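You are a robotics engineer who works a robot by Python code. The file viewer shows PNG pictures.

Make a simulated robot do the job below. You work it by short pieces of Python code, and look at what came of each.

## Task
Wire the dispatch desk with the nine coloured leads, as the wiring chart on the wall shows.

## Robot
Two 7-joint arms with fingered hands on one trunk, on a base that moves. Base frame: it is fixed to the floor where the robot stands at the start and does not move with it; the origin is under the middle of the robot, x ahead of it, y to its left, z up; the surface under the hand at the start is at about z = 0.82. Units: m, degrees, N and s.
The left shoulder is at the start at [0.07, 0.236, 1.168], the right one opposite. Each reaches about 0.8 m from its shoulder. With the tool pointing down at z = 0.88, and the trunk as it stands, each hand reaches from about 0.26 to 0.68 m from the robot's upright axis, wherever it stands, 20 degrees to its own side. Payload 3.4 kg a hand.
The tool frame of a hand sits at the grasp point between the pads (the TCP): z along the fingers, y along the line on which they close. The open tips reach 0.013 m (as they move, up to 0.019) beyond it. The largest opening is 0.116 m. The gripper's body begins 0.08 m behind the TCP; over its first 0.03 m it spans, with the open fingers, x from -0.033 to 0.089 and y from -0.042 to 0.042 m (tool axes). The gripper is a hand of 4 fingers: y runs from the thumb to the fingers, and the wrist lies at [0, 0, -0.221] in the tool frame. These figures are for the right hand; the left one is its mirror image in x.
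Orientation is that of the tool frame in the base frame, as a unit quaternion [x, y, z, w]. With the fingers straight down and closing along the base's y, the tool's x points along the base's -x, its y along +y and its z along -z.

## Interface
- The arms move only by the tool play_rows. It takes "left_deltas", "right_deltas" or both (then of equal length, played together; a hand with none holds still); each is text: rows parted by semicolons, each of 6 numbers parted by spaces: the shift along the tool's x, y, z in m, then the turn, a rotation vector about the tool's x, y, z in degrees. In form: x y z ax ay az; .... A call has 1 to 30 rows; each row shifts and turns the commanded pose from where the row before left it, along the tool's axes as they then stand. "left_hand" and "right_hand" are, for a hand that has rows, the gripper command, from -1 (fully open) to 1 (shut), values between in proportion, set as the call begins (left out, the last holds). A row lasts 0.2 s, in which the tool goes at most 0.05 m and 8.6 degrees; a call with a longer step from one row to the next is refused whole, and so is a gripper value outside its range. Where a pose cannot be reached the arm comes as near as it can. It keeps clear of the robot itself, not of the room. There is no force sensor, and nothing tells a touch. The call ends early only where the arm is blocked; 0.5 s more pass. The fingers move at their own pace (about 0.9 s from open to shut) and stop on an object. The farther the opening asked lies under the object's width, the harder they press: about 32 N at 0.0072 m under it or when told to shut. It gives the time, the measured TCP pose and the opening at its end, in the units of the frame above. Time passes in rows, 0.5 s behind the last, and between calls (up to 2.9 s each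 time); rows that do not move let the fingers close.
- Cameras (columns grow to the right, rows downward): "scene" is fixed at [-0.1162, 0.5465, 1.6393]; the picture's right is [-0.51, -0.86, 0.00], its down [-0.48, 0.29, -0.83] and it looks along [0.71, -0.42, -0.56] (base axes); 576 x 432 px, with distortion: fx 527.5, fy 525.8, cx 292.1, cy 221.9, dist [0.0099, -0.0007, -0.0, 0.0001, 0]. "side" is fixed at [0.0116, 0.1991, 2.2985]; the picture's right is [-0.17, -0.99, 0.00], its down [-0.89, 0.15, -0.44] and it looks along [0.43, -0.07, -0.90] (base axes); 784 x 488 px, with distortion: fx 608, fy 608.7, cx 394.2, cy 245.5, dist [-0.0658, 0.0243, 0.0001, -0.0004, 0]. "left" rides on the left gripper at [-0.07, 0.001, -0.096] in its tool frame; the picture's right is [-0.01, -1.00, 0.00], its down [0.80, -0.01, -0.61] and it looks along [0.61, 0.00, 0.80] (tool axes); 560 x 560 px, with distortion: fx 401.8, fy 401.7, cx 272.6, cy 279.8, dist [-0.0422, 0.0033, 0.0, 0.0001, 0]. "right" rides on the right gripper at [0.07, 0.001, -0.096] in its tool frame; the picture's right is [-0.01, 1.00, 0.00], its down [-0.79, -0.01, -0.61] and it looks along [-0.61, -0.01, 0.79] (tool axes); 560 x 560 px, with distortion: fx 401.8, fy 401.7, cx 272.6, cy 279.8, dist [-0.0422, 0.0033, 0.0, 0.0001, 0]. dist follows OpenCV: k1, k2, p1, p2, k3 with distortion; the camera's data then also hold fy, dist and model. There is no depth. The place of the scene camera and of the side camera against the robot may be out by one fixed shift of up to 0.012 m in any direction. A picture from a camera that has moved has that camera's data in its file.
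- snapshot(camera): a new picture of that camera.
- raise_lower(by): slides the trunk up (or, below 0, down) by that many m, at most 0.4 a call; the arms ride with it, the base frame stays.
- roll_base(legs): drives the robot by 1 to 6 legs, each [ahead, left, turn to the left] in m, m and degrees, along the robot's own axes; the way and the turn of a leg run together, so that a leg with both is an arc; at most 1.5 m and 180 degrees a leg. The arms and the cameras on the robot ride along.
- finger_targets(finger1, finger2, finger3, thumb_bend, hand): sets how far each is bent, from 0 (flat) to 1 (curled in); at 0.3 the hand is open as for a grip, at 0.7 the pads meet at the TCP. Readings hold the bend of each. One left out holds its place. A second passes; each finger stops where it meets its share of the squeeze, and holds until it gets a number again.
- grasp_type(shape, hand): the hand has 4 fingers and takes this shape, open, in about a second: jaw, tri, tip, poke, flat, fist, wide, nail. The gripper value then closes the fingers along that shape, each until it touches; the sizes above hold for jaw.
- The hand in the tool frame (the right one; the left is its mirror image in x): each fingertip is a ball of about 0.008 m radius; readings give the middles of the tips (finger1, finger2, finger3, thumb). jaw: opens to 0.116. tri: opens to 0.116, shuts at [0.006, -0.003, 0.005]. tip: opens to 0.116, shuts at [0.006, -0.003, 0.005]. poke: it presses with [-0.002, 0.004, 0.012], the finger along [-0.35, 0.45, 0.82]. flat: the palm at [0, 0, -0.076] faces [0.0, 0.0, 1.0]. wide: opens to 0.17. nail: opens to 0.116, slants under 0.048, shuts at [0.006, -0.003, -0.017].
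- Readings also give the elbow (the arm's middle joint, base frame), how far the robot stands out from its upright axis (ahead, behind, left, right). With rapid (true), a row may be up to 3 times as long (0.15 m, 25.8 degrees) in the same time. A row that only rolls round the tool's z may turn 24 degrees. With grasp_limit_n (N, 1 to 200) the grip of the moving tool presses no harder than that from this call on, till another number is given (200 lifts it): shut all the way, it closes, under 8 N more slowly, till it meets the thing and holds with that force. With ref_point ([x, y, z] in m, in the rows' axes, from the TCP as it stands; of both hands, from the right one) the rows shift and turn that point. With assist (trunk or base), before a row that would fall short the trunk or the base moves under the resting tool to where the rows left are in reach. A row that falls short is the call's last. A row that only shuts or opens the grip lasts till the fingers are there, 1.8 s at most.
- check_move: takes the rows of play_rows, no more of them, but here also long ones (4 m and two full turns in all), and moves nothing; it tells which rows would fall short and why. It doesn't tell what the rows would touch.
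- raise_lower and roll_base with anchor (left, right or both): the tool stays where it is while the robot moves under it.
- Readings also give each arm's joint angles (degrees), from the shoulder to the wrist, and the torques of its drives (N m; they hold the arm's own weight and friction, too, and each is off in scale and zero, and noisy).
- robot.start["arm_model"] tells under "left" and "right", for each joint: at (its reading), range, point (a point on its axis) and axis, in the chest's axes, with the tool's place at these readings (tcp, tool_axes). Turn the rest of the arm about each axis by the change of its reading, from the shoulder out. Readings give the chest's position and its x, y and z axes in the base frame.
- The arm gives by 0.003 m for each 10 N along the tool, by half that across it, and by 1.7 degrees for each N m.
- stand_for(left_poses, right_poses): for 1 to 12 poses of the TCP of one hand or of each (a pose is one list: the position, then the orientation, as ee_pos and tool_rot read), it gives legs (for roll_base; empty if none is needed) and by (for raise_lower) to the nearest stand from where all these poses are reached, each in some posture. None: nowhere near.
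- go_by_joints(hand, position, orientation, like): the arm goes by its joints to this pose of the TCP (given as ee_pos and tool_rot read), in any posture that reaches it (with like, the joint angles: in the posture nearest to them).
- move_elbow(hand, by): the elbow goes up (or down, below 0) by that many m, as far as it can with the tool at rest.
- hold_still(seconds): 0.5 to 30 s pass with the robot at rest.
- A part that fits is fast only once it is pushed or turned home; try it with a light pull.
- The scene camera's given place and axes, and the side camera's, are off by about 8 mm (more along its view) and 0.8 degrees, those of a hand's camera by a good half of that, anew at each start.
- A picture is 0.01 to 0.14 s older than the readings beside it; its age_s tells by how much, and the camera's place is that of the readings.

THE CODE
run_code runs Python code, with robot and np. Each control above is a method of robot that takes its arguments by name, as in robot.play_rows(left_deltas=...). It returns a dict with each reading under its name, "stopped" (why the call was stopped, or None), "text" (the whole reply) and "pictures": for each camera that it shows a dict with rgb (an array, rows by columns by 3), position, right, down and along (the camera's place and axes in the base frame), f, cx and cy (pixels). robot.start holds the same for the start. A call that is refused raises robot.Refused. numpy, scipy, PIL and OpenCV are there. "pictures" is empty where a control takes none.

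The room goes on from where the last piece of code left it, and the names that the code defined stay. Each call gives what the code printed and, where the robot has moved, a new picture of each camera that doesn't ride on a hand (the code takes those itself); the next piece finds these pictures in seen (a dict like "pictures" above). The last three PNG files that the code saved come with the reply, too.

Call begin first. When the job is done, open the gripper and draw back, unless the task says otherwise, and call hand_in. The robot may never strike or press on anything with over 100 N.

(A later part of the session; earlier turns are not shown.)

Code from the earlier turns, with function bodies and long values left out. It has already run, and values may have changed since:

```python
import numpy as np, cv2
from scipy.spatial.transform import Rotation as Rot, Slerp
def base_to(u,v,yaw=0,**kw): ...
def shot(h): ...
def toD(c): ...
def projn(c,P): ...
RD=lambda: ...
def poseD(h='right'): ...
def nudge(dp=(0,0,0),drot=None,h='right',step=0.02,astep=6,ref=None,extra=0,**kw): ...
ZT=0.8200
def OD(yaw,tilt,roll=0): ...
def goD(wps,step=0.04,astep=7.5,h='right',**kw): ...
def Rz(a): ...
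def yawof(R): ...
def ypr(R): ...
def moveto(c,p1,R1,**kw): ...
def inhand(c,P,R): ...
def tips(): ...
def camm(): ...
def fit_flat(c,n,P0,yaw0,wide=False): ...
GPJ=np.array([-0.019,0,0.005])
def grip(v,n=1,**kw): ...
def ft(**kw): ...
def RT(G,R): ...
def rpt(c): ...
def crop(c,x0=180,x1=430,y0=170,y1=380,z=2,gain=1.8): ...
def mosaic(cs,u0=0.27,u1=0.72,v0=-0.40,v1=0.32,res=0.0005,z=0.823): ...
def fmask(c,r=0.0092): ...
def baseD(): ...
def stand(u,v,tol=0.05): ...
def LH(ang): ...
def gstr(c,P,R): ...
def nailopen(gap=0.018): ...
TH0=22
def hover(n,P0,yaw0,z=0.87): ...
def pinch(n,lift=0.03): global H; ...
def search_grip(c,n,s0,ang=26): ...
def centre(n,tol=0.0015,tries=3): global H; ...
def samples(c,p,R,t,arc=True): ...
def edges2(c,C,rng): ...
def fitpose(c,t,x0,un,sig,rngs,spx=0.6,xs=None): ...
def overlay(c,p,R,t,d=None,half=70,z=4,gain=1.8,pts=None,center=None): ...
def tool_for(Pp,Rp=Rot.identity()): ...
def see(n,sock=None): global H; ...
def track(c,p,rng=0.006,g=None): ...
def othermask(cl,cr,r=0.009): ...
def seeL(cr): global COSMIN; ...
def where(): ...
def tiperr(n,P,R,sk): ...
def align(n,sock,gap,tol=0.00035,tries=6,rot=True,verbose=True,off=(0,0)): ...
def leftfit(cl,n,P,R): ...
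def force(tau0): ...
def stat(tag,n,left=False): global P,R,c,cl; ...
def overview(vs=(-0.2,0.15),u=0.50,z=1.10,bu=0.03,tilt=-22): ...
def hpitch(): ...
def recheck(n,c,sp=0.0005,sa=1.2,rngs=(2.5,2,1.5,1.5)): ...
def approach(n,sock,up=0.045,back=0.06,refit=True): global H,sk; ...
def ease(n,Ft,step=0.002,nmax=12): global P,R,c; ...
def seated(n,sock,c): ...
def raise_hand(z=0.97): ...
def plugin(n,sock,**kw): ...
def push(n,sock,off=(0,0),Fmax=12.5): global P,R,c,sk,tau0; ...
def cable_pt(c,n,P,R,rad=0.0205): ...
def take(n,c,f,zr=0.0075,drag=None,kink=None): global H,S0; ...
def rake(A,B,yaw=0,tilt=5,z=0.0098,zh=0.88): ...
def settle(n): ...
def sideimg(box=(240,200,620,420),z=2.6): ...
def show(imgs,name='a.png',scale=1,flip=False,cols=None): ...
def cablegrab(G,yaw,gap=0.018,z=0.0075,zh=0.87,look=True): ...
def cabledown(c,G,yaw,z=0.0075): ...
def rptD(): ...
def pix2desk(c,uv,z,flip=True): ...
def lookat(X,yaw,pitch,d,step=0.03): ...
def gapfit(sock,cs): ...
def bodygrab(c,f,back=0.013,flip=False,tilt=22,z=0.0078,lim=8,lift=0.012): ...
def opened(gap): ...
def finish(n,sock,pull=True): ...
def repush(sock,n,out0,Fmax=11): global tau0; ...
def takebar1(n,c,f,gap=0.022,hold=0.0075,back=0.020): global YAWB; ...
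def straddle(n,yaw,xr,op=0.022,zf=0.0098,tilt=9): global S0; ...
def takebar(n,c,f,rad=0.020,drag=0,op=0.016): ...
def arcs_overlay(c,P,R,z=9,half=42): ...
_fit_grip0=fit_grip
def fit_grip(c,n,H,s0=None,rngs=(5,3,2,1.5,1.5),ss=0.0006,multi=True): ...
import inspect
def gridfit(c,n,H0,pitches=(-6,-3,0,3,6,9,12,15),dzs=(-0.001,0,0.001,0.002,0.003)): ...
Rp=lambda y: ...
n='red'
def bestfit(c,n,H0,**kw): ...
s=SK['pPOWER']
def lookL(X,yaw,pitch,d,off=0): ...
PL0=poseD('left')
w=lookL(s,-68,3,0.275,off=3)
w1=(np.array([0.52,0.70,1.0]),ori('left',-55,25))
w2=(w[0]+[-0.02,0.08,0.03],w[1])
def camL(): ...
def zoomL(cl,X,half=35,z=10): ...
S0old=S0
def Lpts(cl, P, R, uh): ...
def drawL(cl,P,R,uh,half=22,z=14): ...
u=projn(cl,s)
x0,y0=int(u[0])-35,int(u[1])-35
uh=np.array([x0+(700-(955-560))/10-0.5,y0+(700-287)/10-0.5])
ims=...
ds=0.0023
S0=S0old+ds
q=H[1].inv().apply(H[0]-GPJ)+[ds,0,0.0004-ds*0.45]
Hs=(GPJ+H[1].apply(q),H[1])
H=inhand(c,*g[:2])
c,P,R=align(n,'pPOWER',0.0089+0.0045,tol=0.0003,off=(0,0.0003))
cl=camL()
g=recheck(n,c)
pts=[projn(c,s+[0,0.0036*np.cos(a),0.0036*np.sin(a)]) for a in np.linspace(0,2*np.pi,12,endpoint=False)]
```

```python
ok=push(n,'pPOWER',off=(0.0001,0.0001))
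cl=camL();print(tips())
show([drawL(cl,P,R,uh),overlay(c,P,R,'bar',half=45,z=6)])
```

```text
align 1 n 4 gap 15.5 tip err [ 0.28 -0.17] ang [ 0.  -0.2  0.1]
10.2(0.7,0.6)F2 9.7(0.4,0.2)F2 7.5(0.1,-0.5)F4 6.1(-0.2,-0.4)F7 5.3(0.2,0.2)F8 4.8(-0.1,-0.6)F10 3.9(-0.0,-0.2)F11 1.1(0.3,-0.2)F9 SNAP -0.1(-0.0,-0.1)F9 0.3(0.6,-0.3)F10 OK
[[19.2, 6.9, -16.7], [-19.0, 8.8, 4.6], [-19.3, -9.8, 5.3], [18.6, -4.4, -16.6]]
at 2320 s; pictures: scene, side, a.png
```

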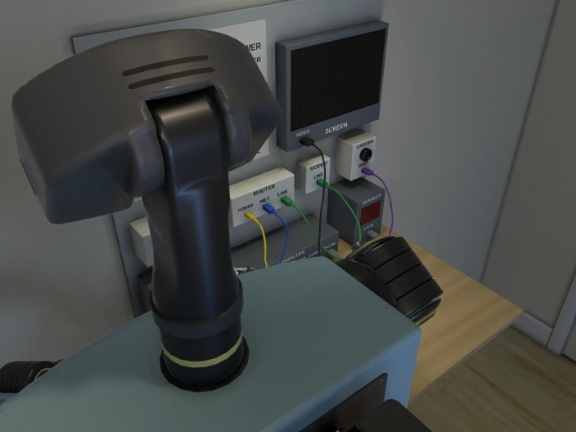

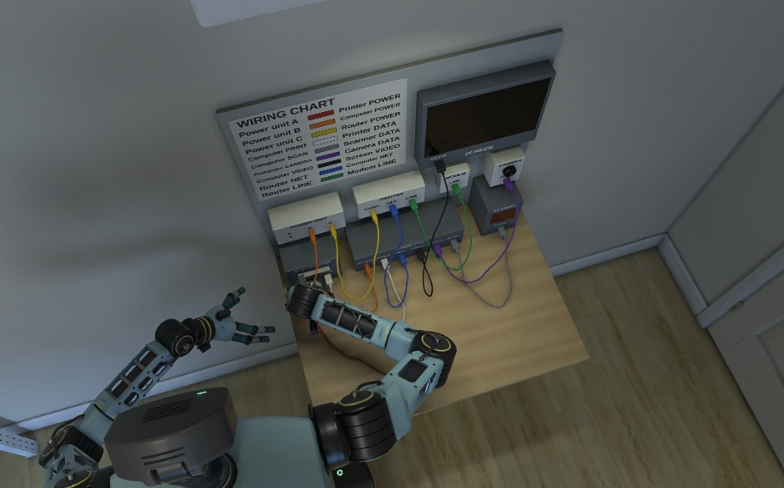

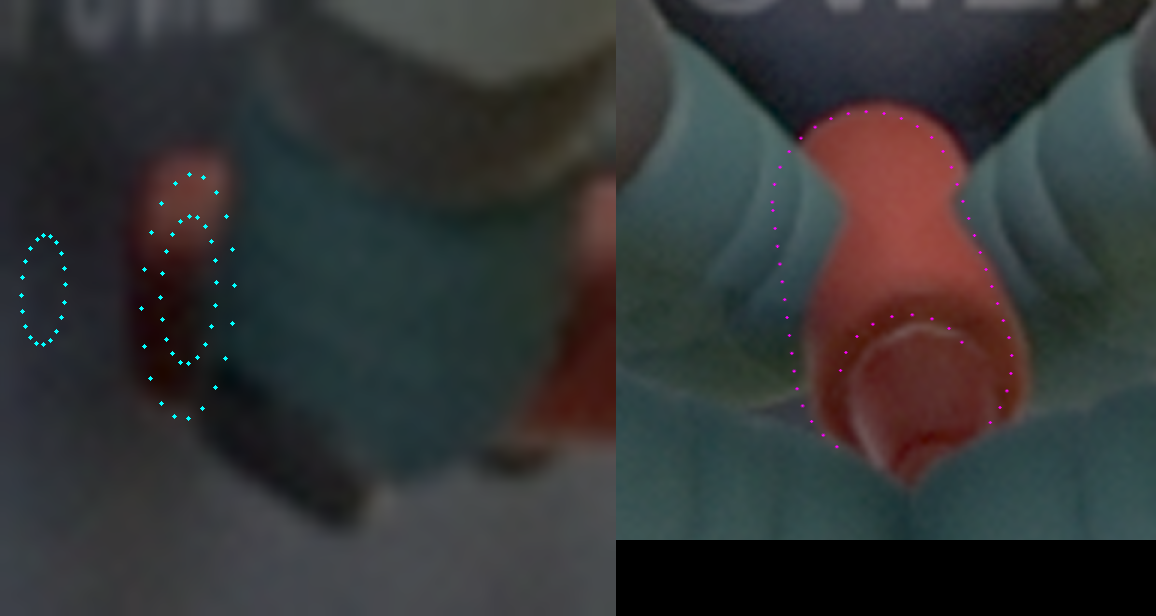

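```python
ims=finish(n,'pPOWER');cl=camL()
show(ims+[drawL(cl,s,Rot.identity(),uh),cl['rgb'][::-1,::-1]])
```

```text
0.3/F8 0.7/F2 0.4/F-1 0.7/F-5
pull gave mm 0.5
0.7/F-2 0.5/F-0 0.4/F3
pPOWER red out by mm -1.09 inl 0.74 72 labels 9
at 2327 s; pictures: scene, side, a.png
```

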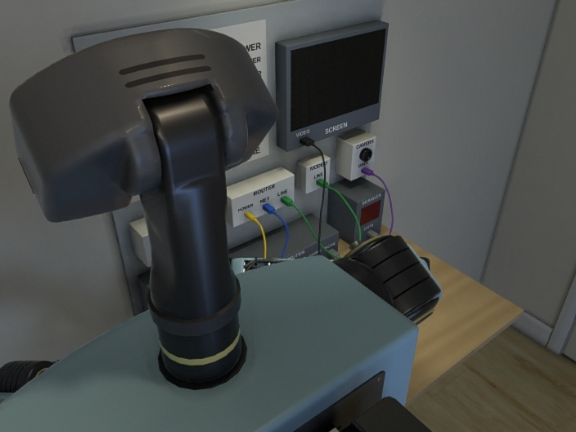

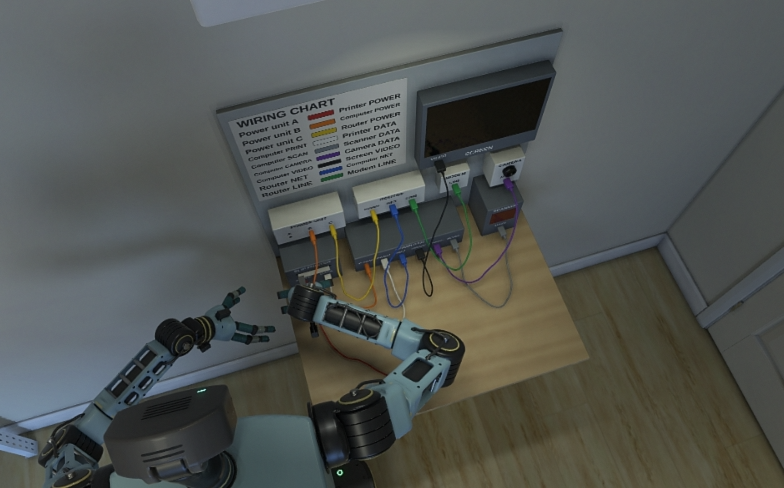

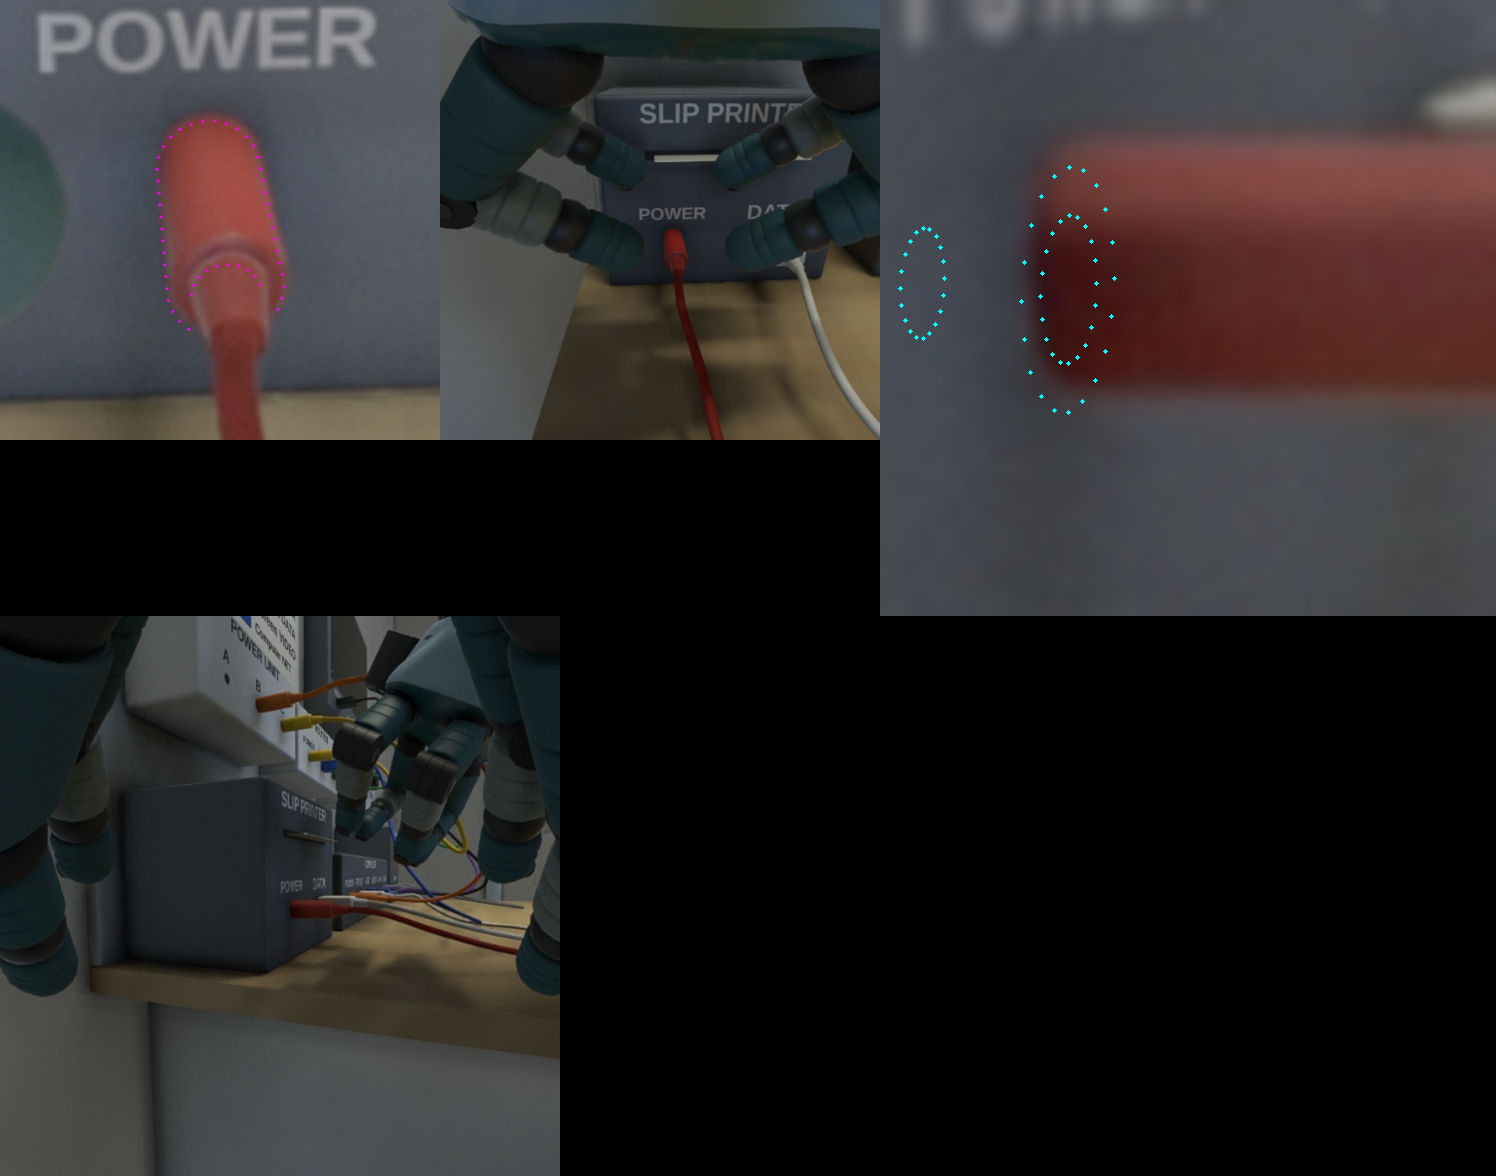

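```python
goD([w2,w1,PL0],h='left')
nudge((-0.05,0.01,0.0),step=0.015);s1=sideimg((260,220,420,400),3)
nudge((-0.06,0.0,0.05),step=0.02)
base_to(0.08,0.42,anchor='right')
OV=overview(vs=(0.05,),u=0.50,z=1.10,bu=0.03)
show([s1,mosaic(OV,0.27,0.76,-0.25,0.35,0.0005)])
```

```text
at 2346 s; pictures: scene, side, a.png
```

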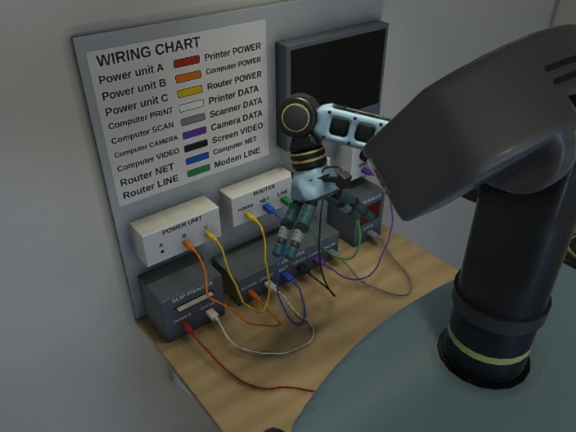

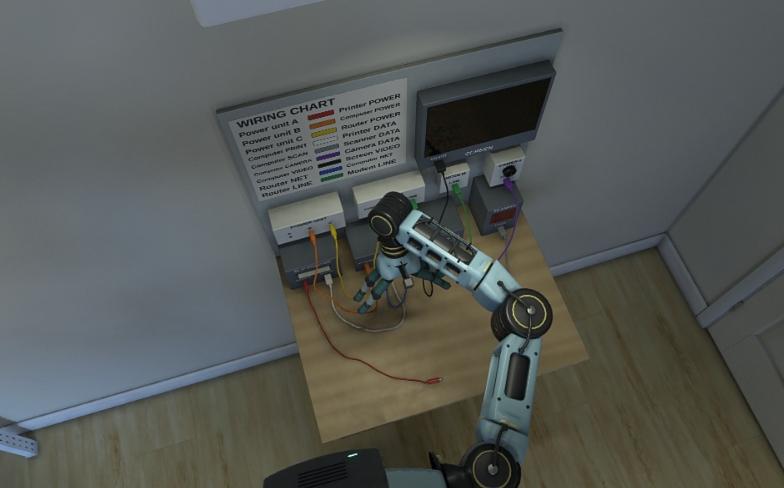

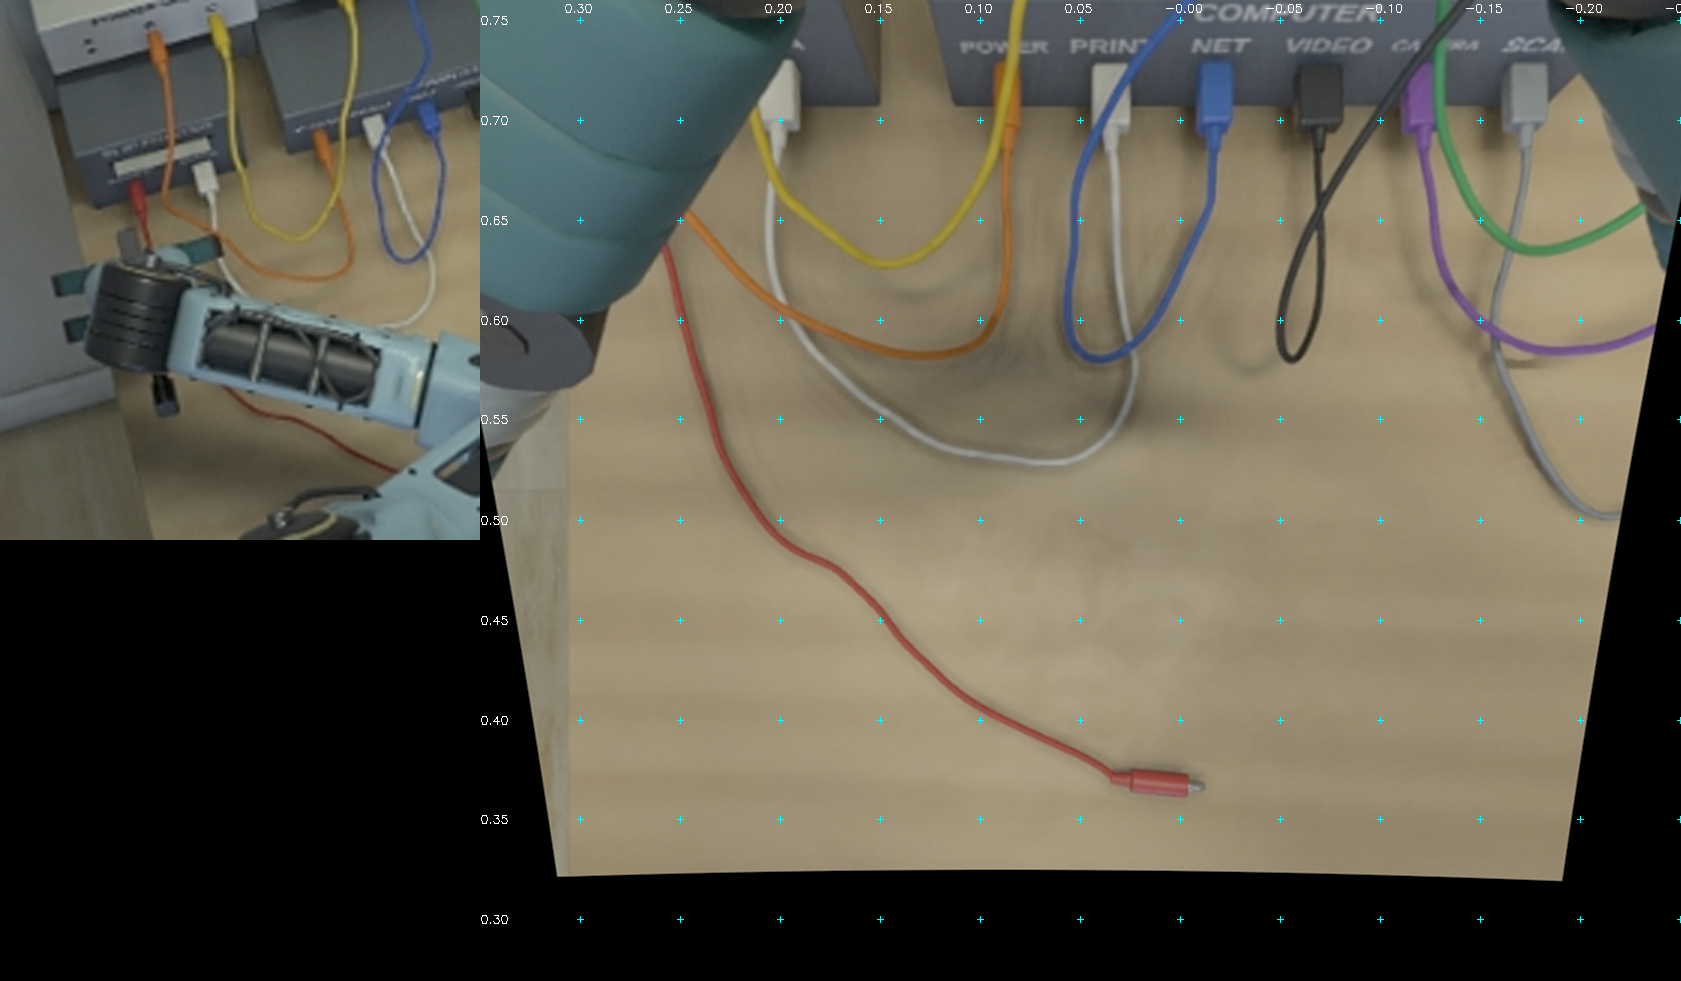

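```python
base_to(-0.05,0.26)
goD([(np.array([0.40,0.05,1.02]),OD(-40,10))])
c,f=hover(n,[0.368,-0.003],-96)
G,a=cable_pt(c,n,f[0],f[1],rad=0.02);print(G,a)
show([overlay(c,f[0],f[1],'bar',half=70,z=3,pts=[projn(c,G)],center=projn(c,f[0]+f[1].apply([-0.025,0,0]))),c['rgb'][::-1,::-1]])
```

```text
hover [ 0.3689 -0.0033  0.826 ] -95.8 inl 1.0 q [68.7, 39.4, -97.7, 99.6, 62.0, -93.7, 71.1]
[0.3852 0.0502 0.8259] -32.5
at 2355 s; pictures: scene, side, a.png
```

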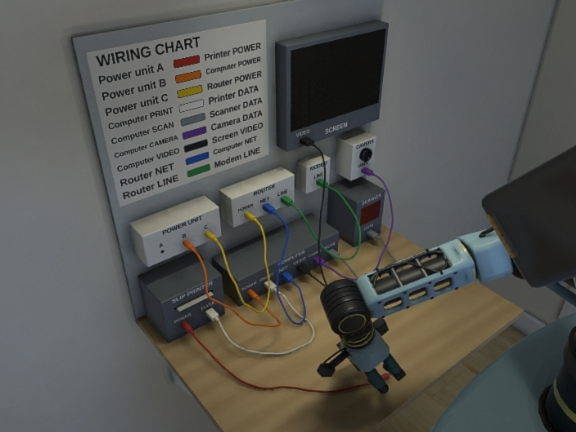

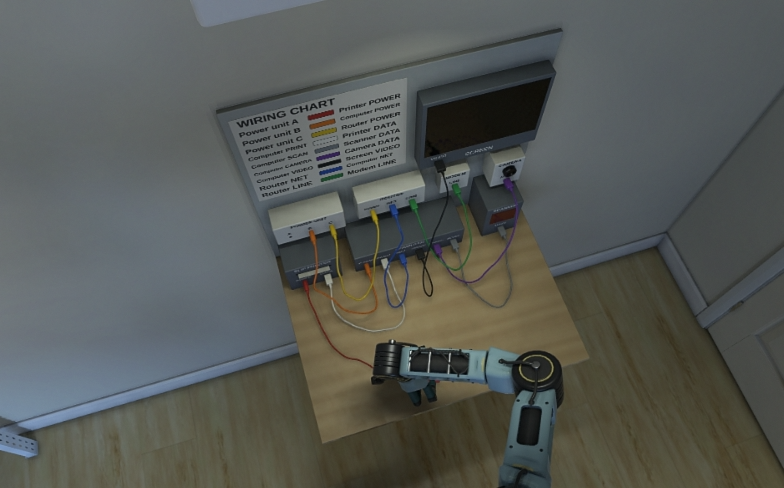

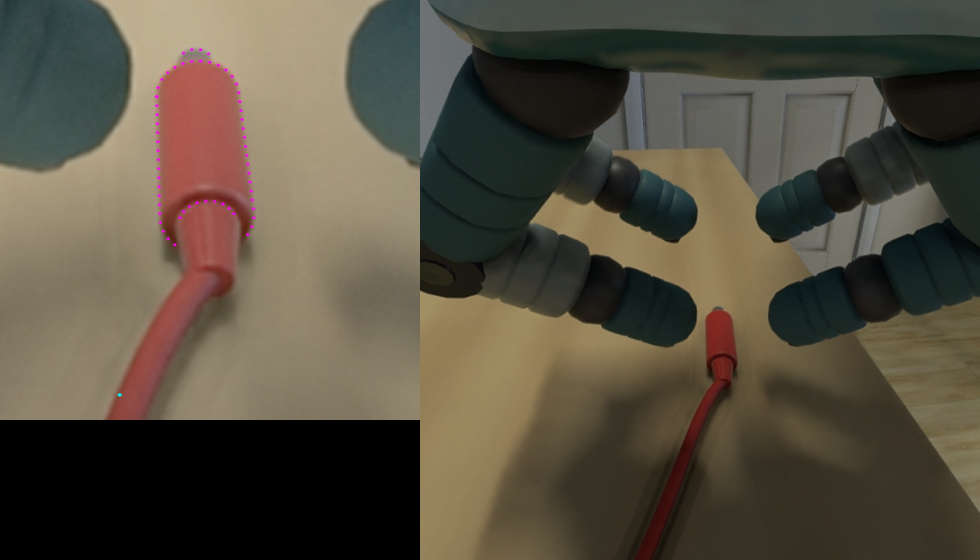

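```python
ims=takebar(n,c,f,drag=0.03)
ims+=settle(n)
c=camm();res=gridfit(c,n,H,pitches=(-9,-6,-3,0,3,6,9,12))
def uniq(c,res):
    res.sort(key=lambda r:-(r[2]['N']*r[2]['inl']+r[2]['narc']));uq=[];ks=[]
    for g in res:
        k=ypr(OD(0,27)*inhand(c,*g[:2])[1])[1]
        if all(abs(k-j)>1.0 for j in ks): ks.append(k);uq.append(g)
    for g in uq[:4]: print(gstr(c,*g[:2]),round(g[2]['inl'],2),g[2]['N'],g[2]['narc'])
    return uq[:4]
uq=uniq(c,res)
show(ims[1:]+[overlay(c,g[0],g[1],'bar',half=45,z=4) for g in uq],cols=4)
```

```text
kink -32.5 xr [0.0584 0.0598] [[18.9, 6.8, -17.6], [-19.2, 5.1, -16.0], [-18.7, -4.8, -16.6], [19.1, -5.1, -18.0]]
centre q [13.5 -3.  -0.5] ypr(27) [-0.4  6.2  0.1] lat -3.0 0.85 69 z 0.8303
[[-19.3, 14.7, 4.0], [-18.8, -15.1, 3.4]]
centre q [13.5  0.1 -1.1] ypr(27) [3.  3.6 0. ] lat 0.1 0.76 42 z 0.8303
q [13.7 -0.3  0.7] ypr(27) [ 4.8 12.8  0.5] 0.83 55 12
q [13.6  0.3  0. ] ypr(27) [ 1.7  9.3 -0.2] 0.85 45 12
q [13.6  0.1 -2.4] ypr(27) [ 2.8 -3.1  0. ] 0.86 42 12
q [13.5  0.1 -0.7] ypr(27) [2.8 5.6 0. ] 0.86 43 11
at 2367 s; pictures: scene, side, a.png
```

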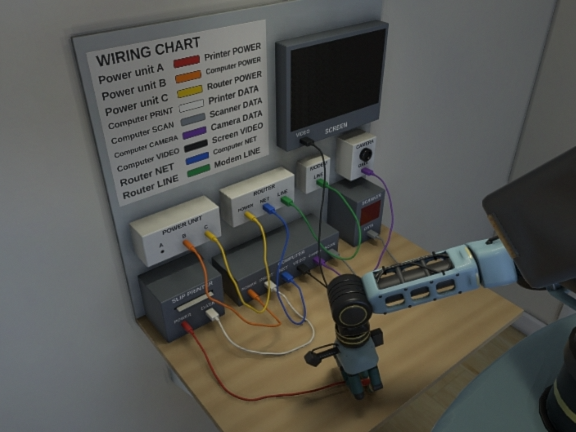

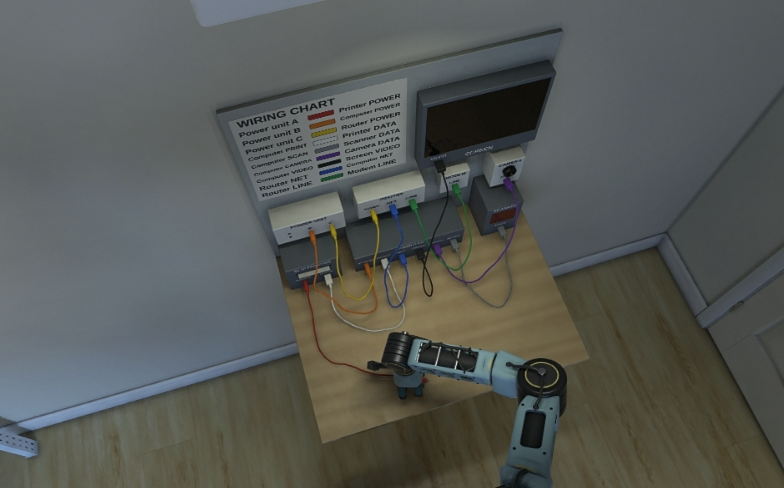

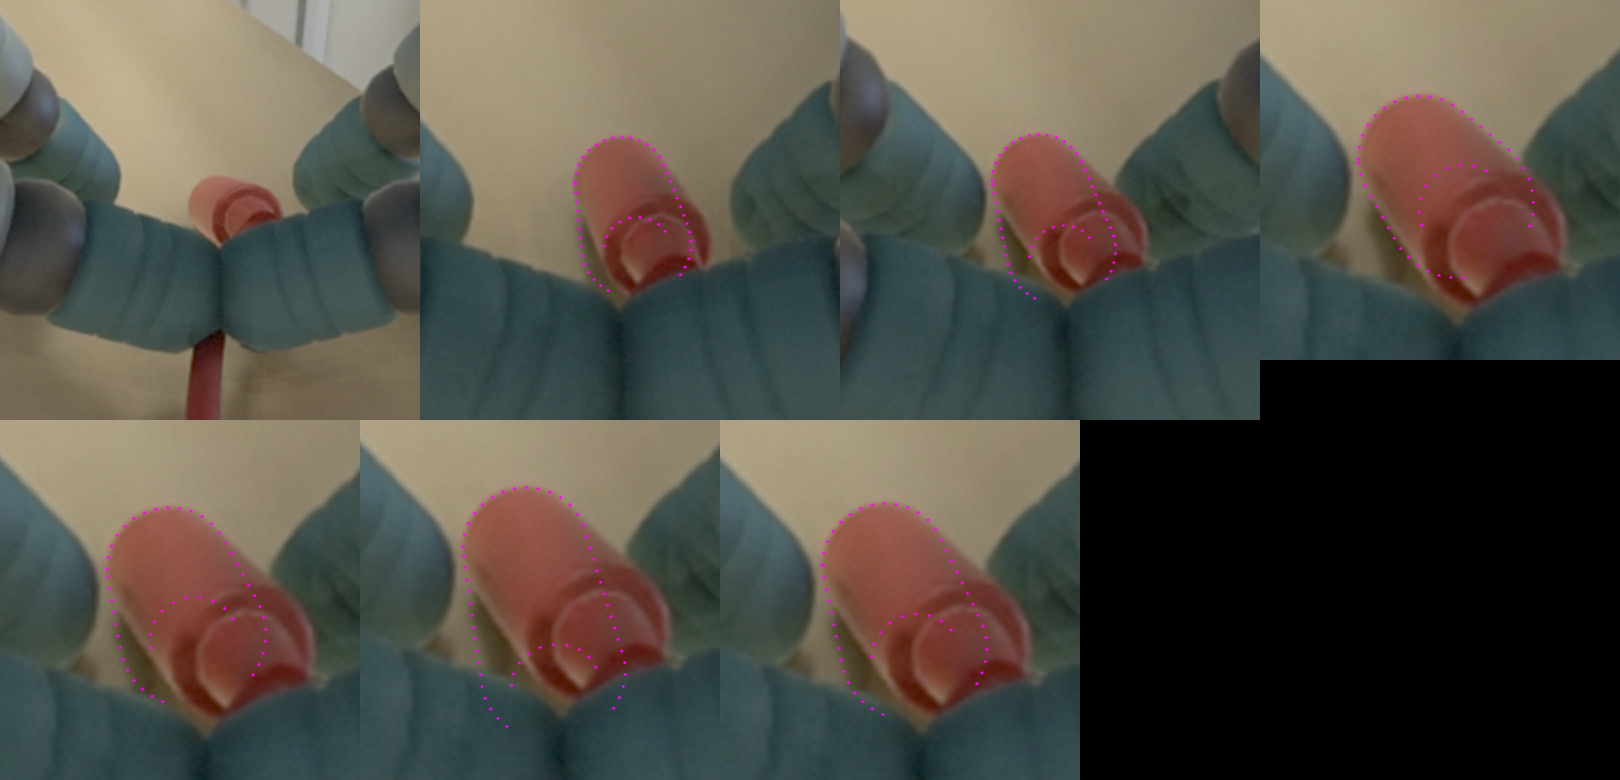

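```python
def gridfit2(c,n,H0,pitches=(-3,0,3),yaws=(-3,0,3),dys=(0,),dzs=(0,)):
    res=[];q0=H0[1].inv().apply(H0[0]-GPJ)
    for dp in pitches:
      for dy_ in yaws:
        # turn about the shoulder, which the picture fixes best
        Rh=H0[1]*Rot.from_euler('ZY',[dy_,dp],degrees=True)
        for a_ in dys:
          for b_ in dzs:
            res.append(_fit_grip0(c,n,(H0[0]+Rh.apply([0,a_,b_]),Rh),S0,(2.5,2,1.5),0.0006,False))
    return res
def uniq(c,res):
    res.sort(key=lambda r:-(r[2]['N']*r[2]['inl']+r[2]['narc']));uq=[];ks=[]
    for g in res:
        k=ypr(OD(0,27)*inhand(c,*g[:2])[1])[:2]
        if all(np.abs(k-j).max()>1.0 for j in ks): ks.append(k);uq.append(g)
    for g in uq[:4]: print(gstr(c,*g[:2]),round(g[2]['inl'],2),g[2]['N'],g[2]['narc'])
    return uq[:4]
uq=uniq(c,gridfit2(c,n,inhand(c,*uq[3][:2]),pitches=(-4,-2,0,2,4),yaws=(4,6,8,10)))
show([overlay(c,g[0],g[1],'bar',half=45,z=4) for g in uq],cols=4)
```

```text
q [13.5 -1.3 -0.7] ypr(27) [10.   5.4  0.7] 0.97 60 15
q [13.5 -1.2 -0.5] ypr(27) [10.3  6.5  0.7] 0.94 60 14
q [13.5 -1.9 -1.7] ypr(27) [13.1  0.7  1. ] 0.9 56 13
q [13.5 -0.9 -0.1] ypr(27) [9.  9.1 0.6] 0.86 59 12
at 2367 s; pictures: a.png
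```

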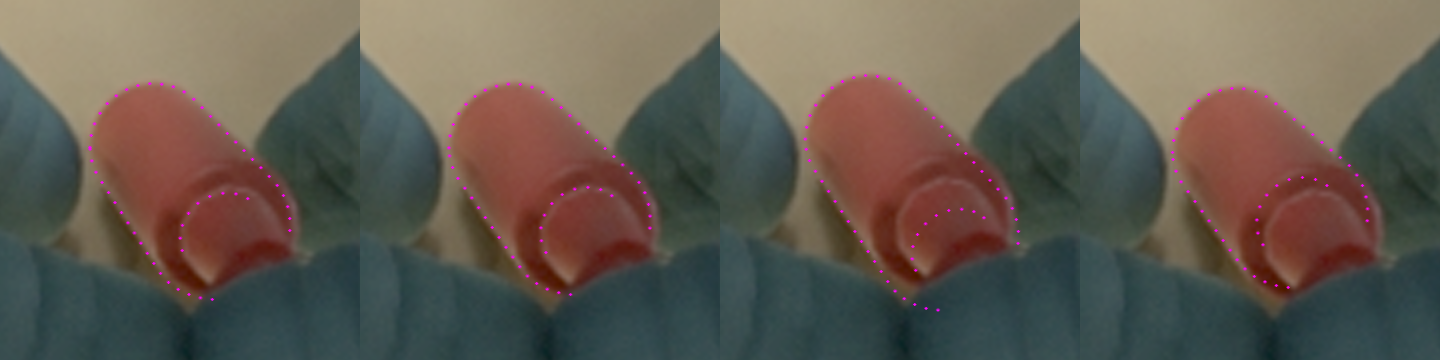

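```python
H=inhand(c,*uq[0][:2])
nudge((0,0,-0.0015))
ft(finger3=0.42);ims=[]
for b in (0.68,0.73,0.77):
    ft(finger2=b);c=camm();print(tips());ims.append(crop(c,200,440,170,380))
show(ims)
```

```text
[[18.9, 6.8, -17.6], [-19.0, 16.0, 2.7], [-19.7, -49.3, 5.4], [19.1, -5.1, -18.0]]
[[18.9, 6.8, -17.6], [-19.5, 0.8, 0.9], [-19.7, -49.3, 5.4], [19.1, -5.1, -18.0]]
[[18.9, 6.8, -17.6], [-19.1, -1.8, -2.7], [-19.7, -49.3, 5.4], [19.1, -5.1, -18.0]]
at 2372 s; pictures: scene, side, a.png
```

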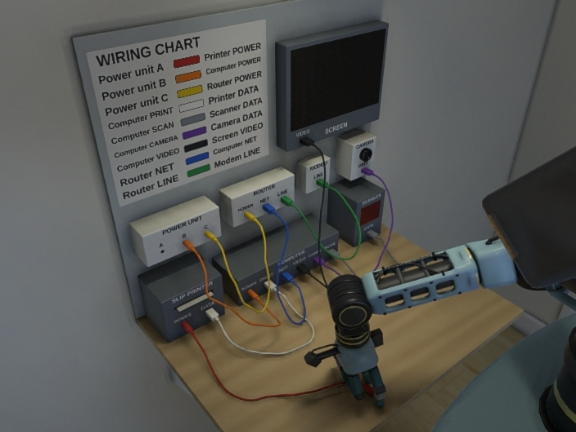

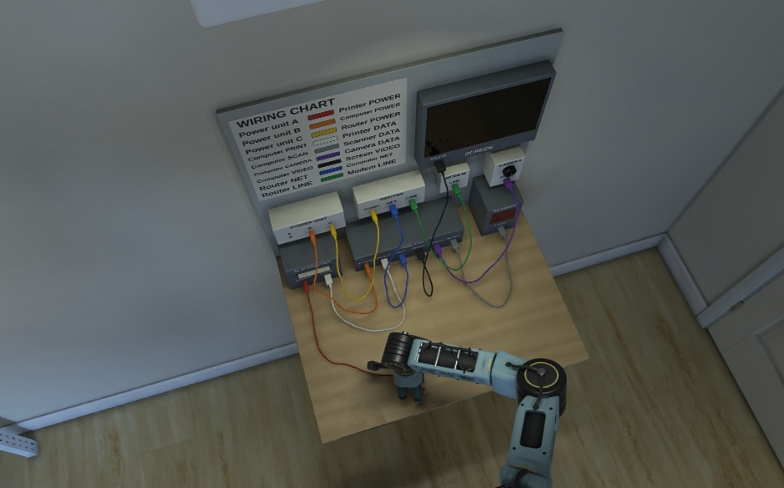

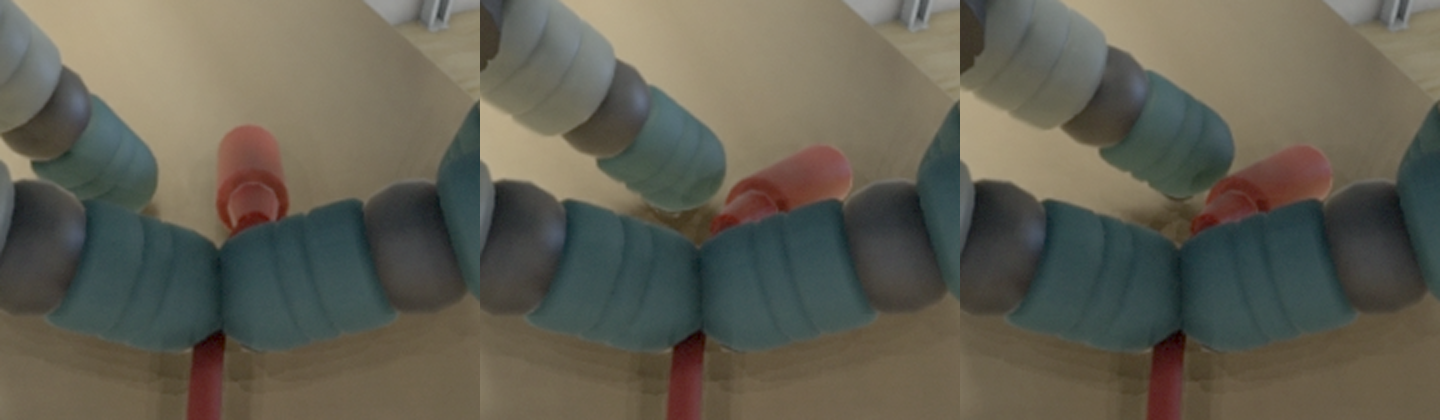

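```python
ft(finger2=0.45)
G=rptD();p,r=poseD();yh=np.degrees(np.arctan2(-r.apply([1,0,0])[1],-r.apply([1,0,0])[0]));print(G,yh)
goD([RT(G+[0,0,0.003],OD(yh,20)),RT([G[0]+0.03,G[1]+0.004,G[2]],OD(yh+24,20))],step=0.006,astep=4)
G=rptD()
goD([RT([G[0],G[1],ZT+0.0095],OD(yh+24,20))],step=0.005)
c0=camm();opened(0.016);c1=camm()
goD([RT([G[0],G[1],0.87],OD(yh+10,TH0))],step=0.008,astep=4);c=camm()
show([crop(c0,200,440,170,380),crop(c1,200,440,170,380),c['rgb'][::-1,::-1]])
```

```text
[0.3935 0.0777 0.847 ] -110.45744380671239
rear not open [[18.9, 8.3, -17.1], [-18.2, 17.9, -16.9], [-18.7, -19.1, -16.9], [18.8, -7.7, -16.9]]
at 2382 s; pictures: scene, side, a.png
```

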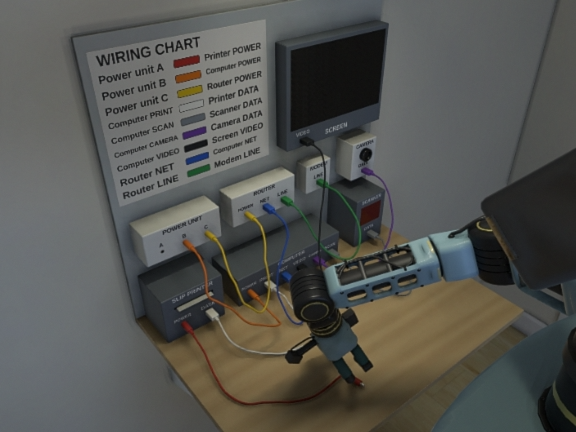

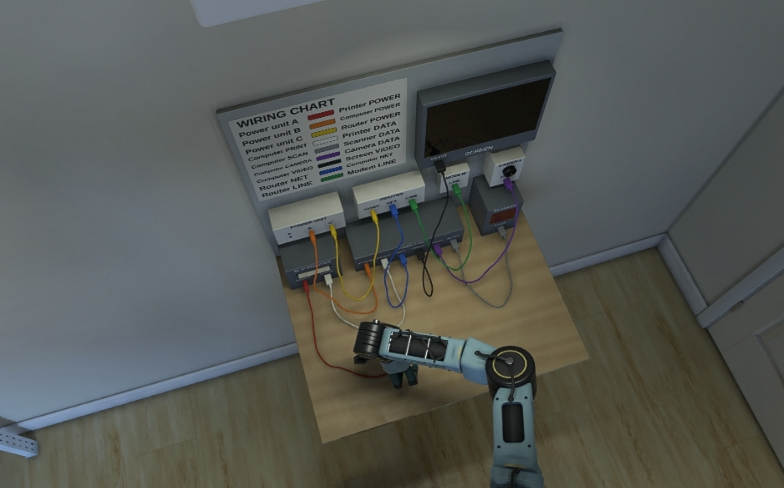

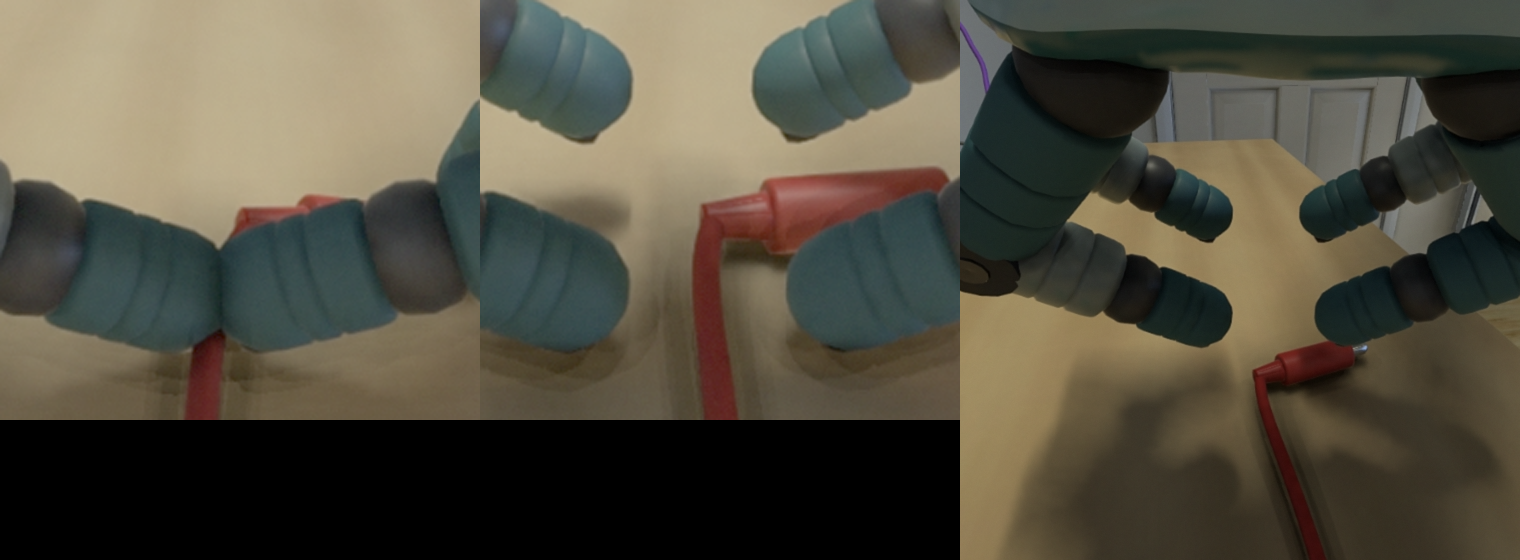

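```python
a_=pix2desk(c,(392,352),0.826);b_=pix2desk(c,(297,376),0.826);d=a_-b_;y0=np.degrees(np.arctan2(d[1],d[0]))
f=fit_flat(c,n,a_[:2],y0,wide=True);P,R=f[:2];print(P,yawof(R),f[2]['inl'])
E=P+R.apply([-0.038,0,0]);print('E',E)
pts=[pix2desk(c,p,0.8235) for p in [(301,390),(306,410),(314,432),(330,476),(345,520)]];print(np.round(pts,4))
im=overlay(c,P,R,'bar',half=90,z=4,pts=[projn(c,E)]+[projn(c,np.r_[p,0.8235]) for p in pts],center=projn(c,E))
show([im])
```

```text
[0.3851 0.0511 0.8259] -169.4212384574869 0.9405940594059405
E [0.4225 0.058  0.8259]
[[0.4214 0.0625]
 [0.4217 0.0716]
 [0.4213 0.0808]
 [0.4205 0.0964]
 [0.4201 0.1092]]
at 2382 s; pictures: a.png
```

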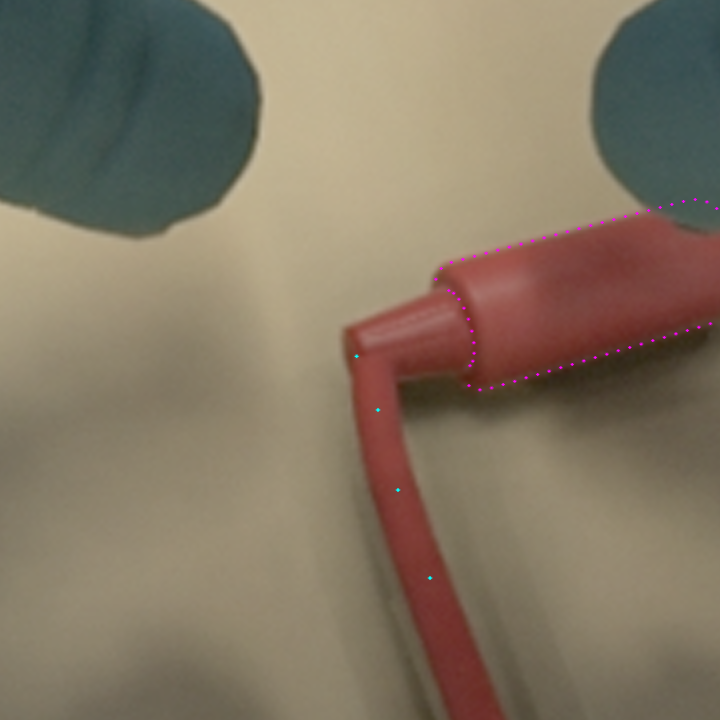

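```python
G=np.array([0.4215,0.078,0]);yaw=-90
nailopen(0.015)
moveto(c,*RT([G[0],G[1],ZT+0.03],OD(yaw,20)),step=0.012)
c=camm();ims=[crop(c,200,440,200,480,z=1.6)]
moveto(c,*RT([G[0],G[1],ZT+0.0075],OD(yaw,20)),step=0.008)
c=camm();xr=[0.058-Rz(yaw).inv().apply(rpt(c)-G)[0]];ims.append(crop(c,200,440,170,380))
grip(1,n=3,grasp_limit_n=200);c=camm();xr.append(0.058-Rz(yaw).inv().apply(rpt(c)-G)[0]);ims.append(crop(c,200,440,170,380))
nudge((0,0,0.013),step=0.004);ft(finger2=0.42,finger3=0.42)
nudge((0,-0.015,0.04),step=0.008,extra=4);c=camm();ims.append(crop(c,200,440,170,380))
print(xr,tips());show(ims+[sideimg((350,300,470,420),4)])
```

```text
[np.float64(0.06023517684486077), np.float64(0.06079199394848352)] [[18.4, 7.1, -17.5], [-19.8, 47.0, 5.2], [-19.3, -48.8, 5.6], [19.2, -4.1, -17.1]]
at 2391 s; pictures: scene, side, a.png
```

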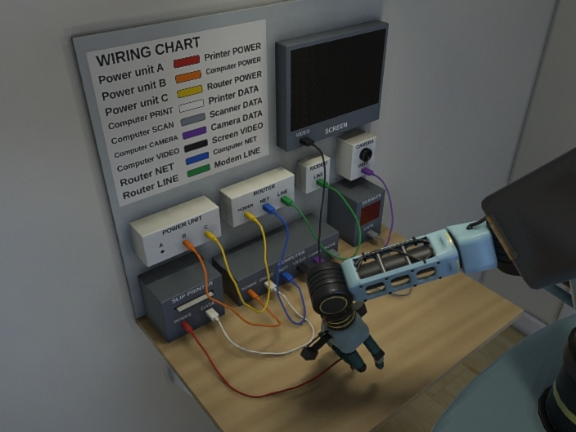

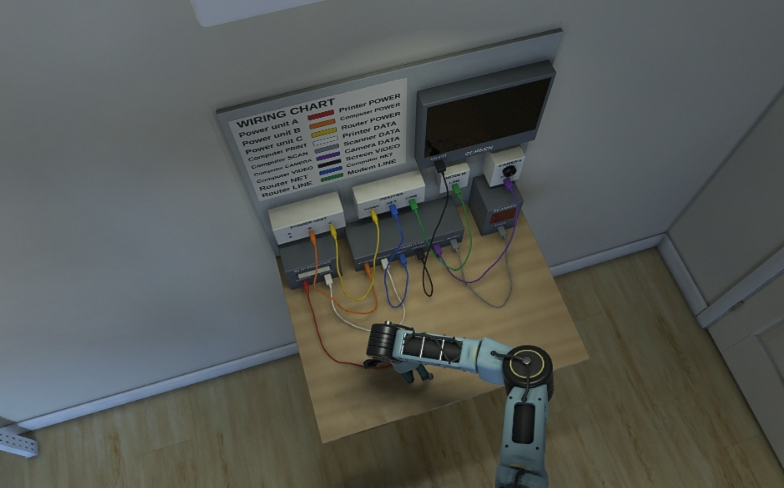

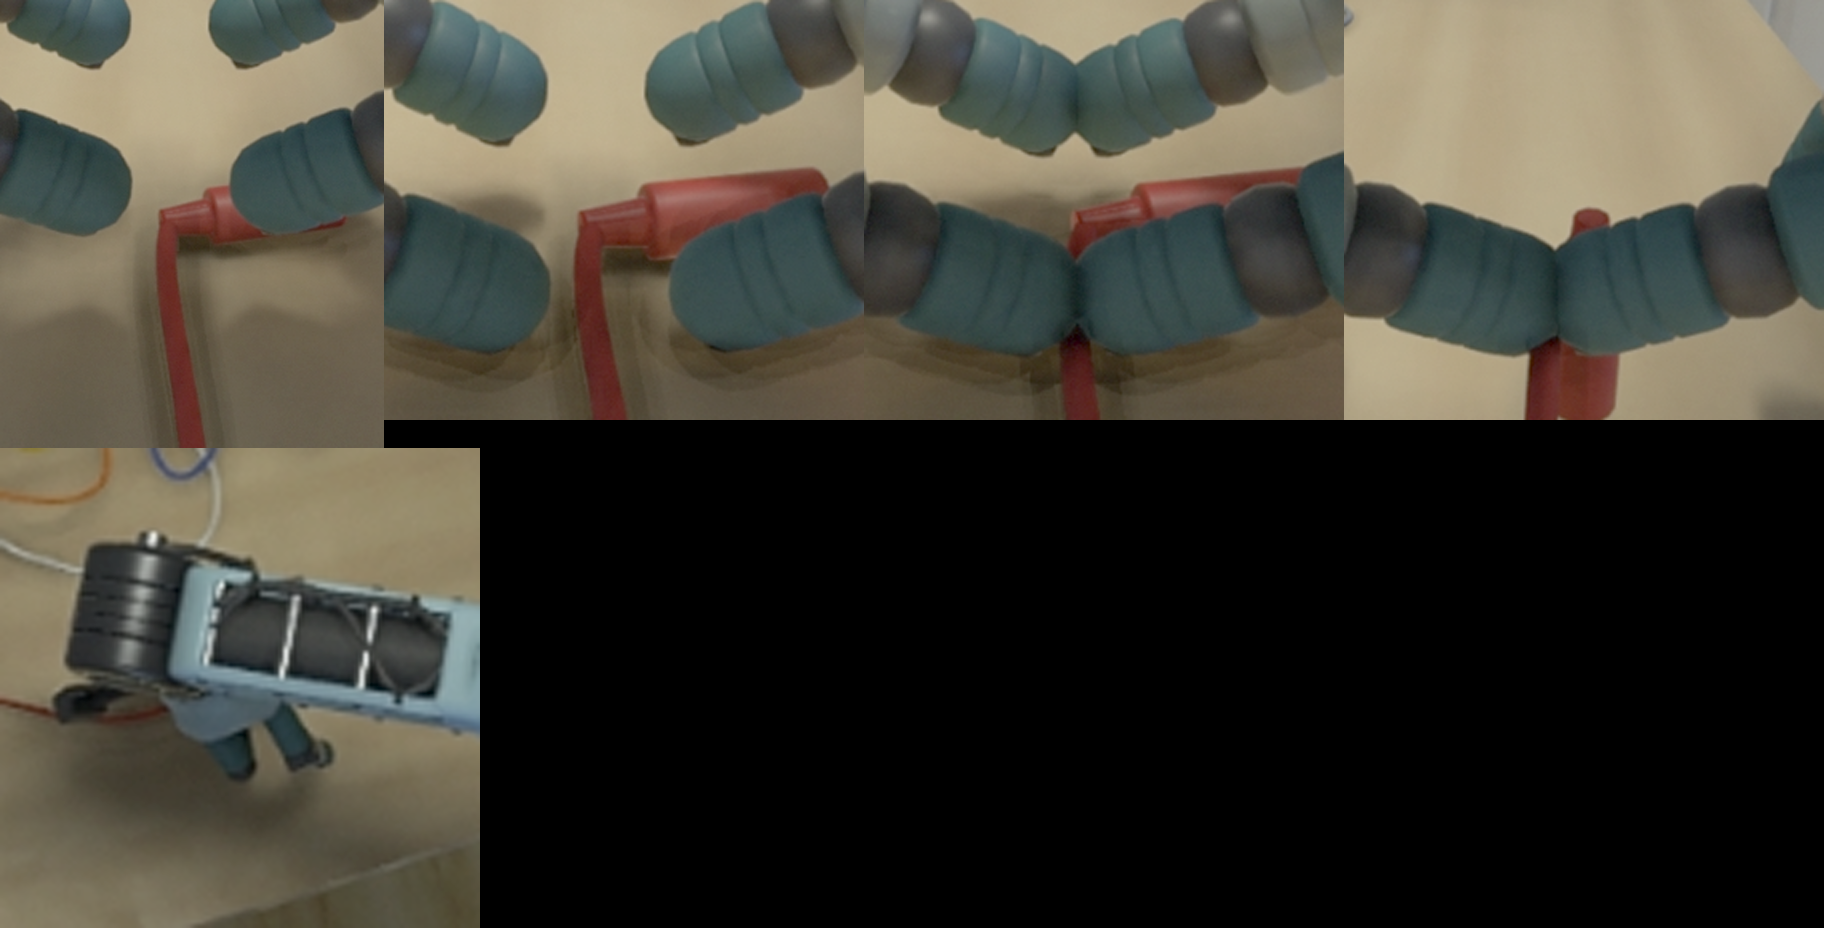

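```python
nudge((0,-0.03,0),step=0.008,extra=4)
G=rptD();print(G);R20=OD(yaw,20)
goD([RT([G[0],G[1]+dv,z],R20) for dv,z in [(0.003,0.874),(0.015,0.868),(0.030,0.860),(0.045,0.852),(0.06,0.8465),(0.075,0.8465)]],step=0.004)
c=camm();show([crop(c,200,440,170,380),sideimg((320,300,470,420),4)])
```

```text
[0.421  0.034  0.8809]
at 2398 s; pictures: scene, side, a.png
```

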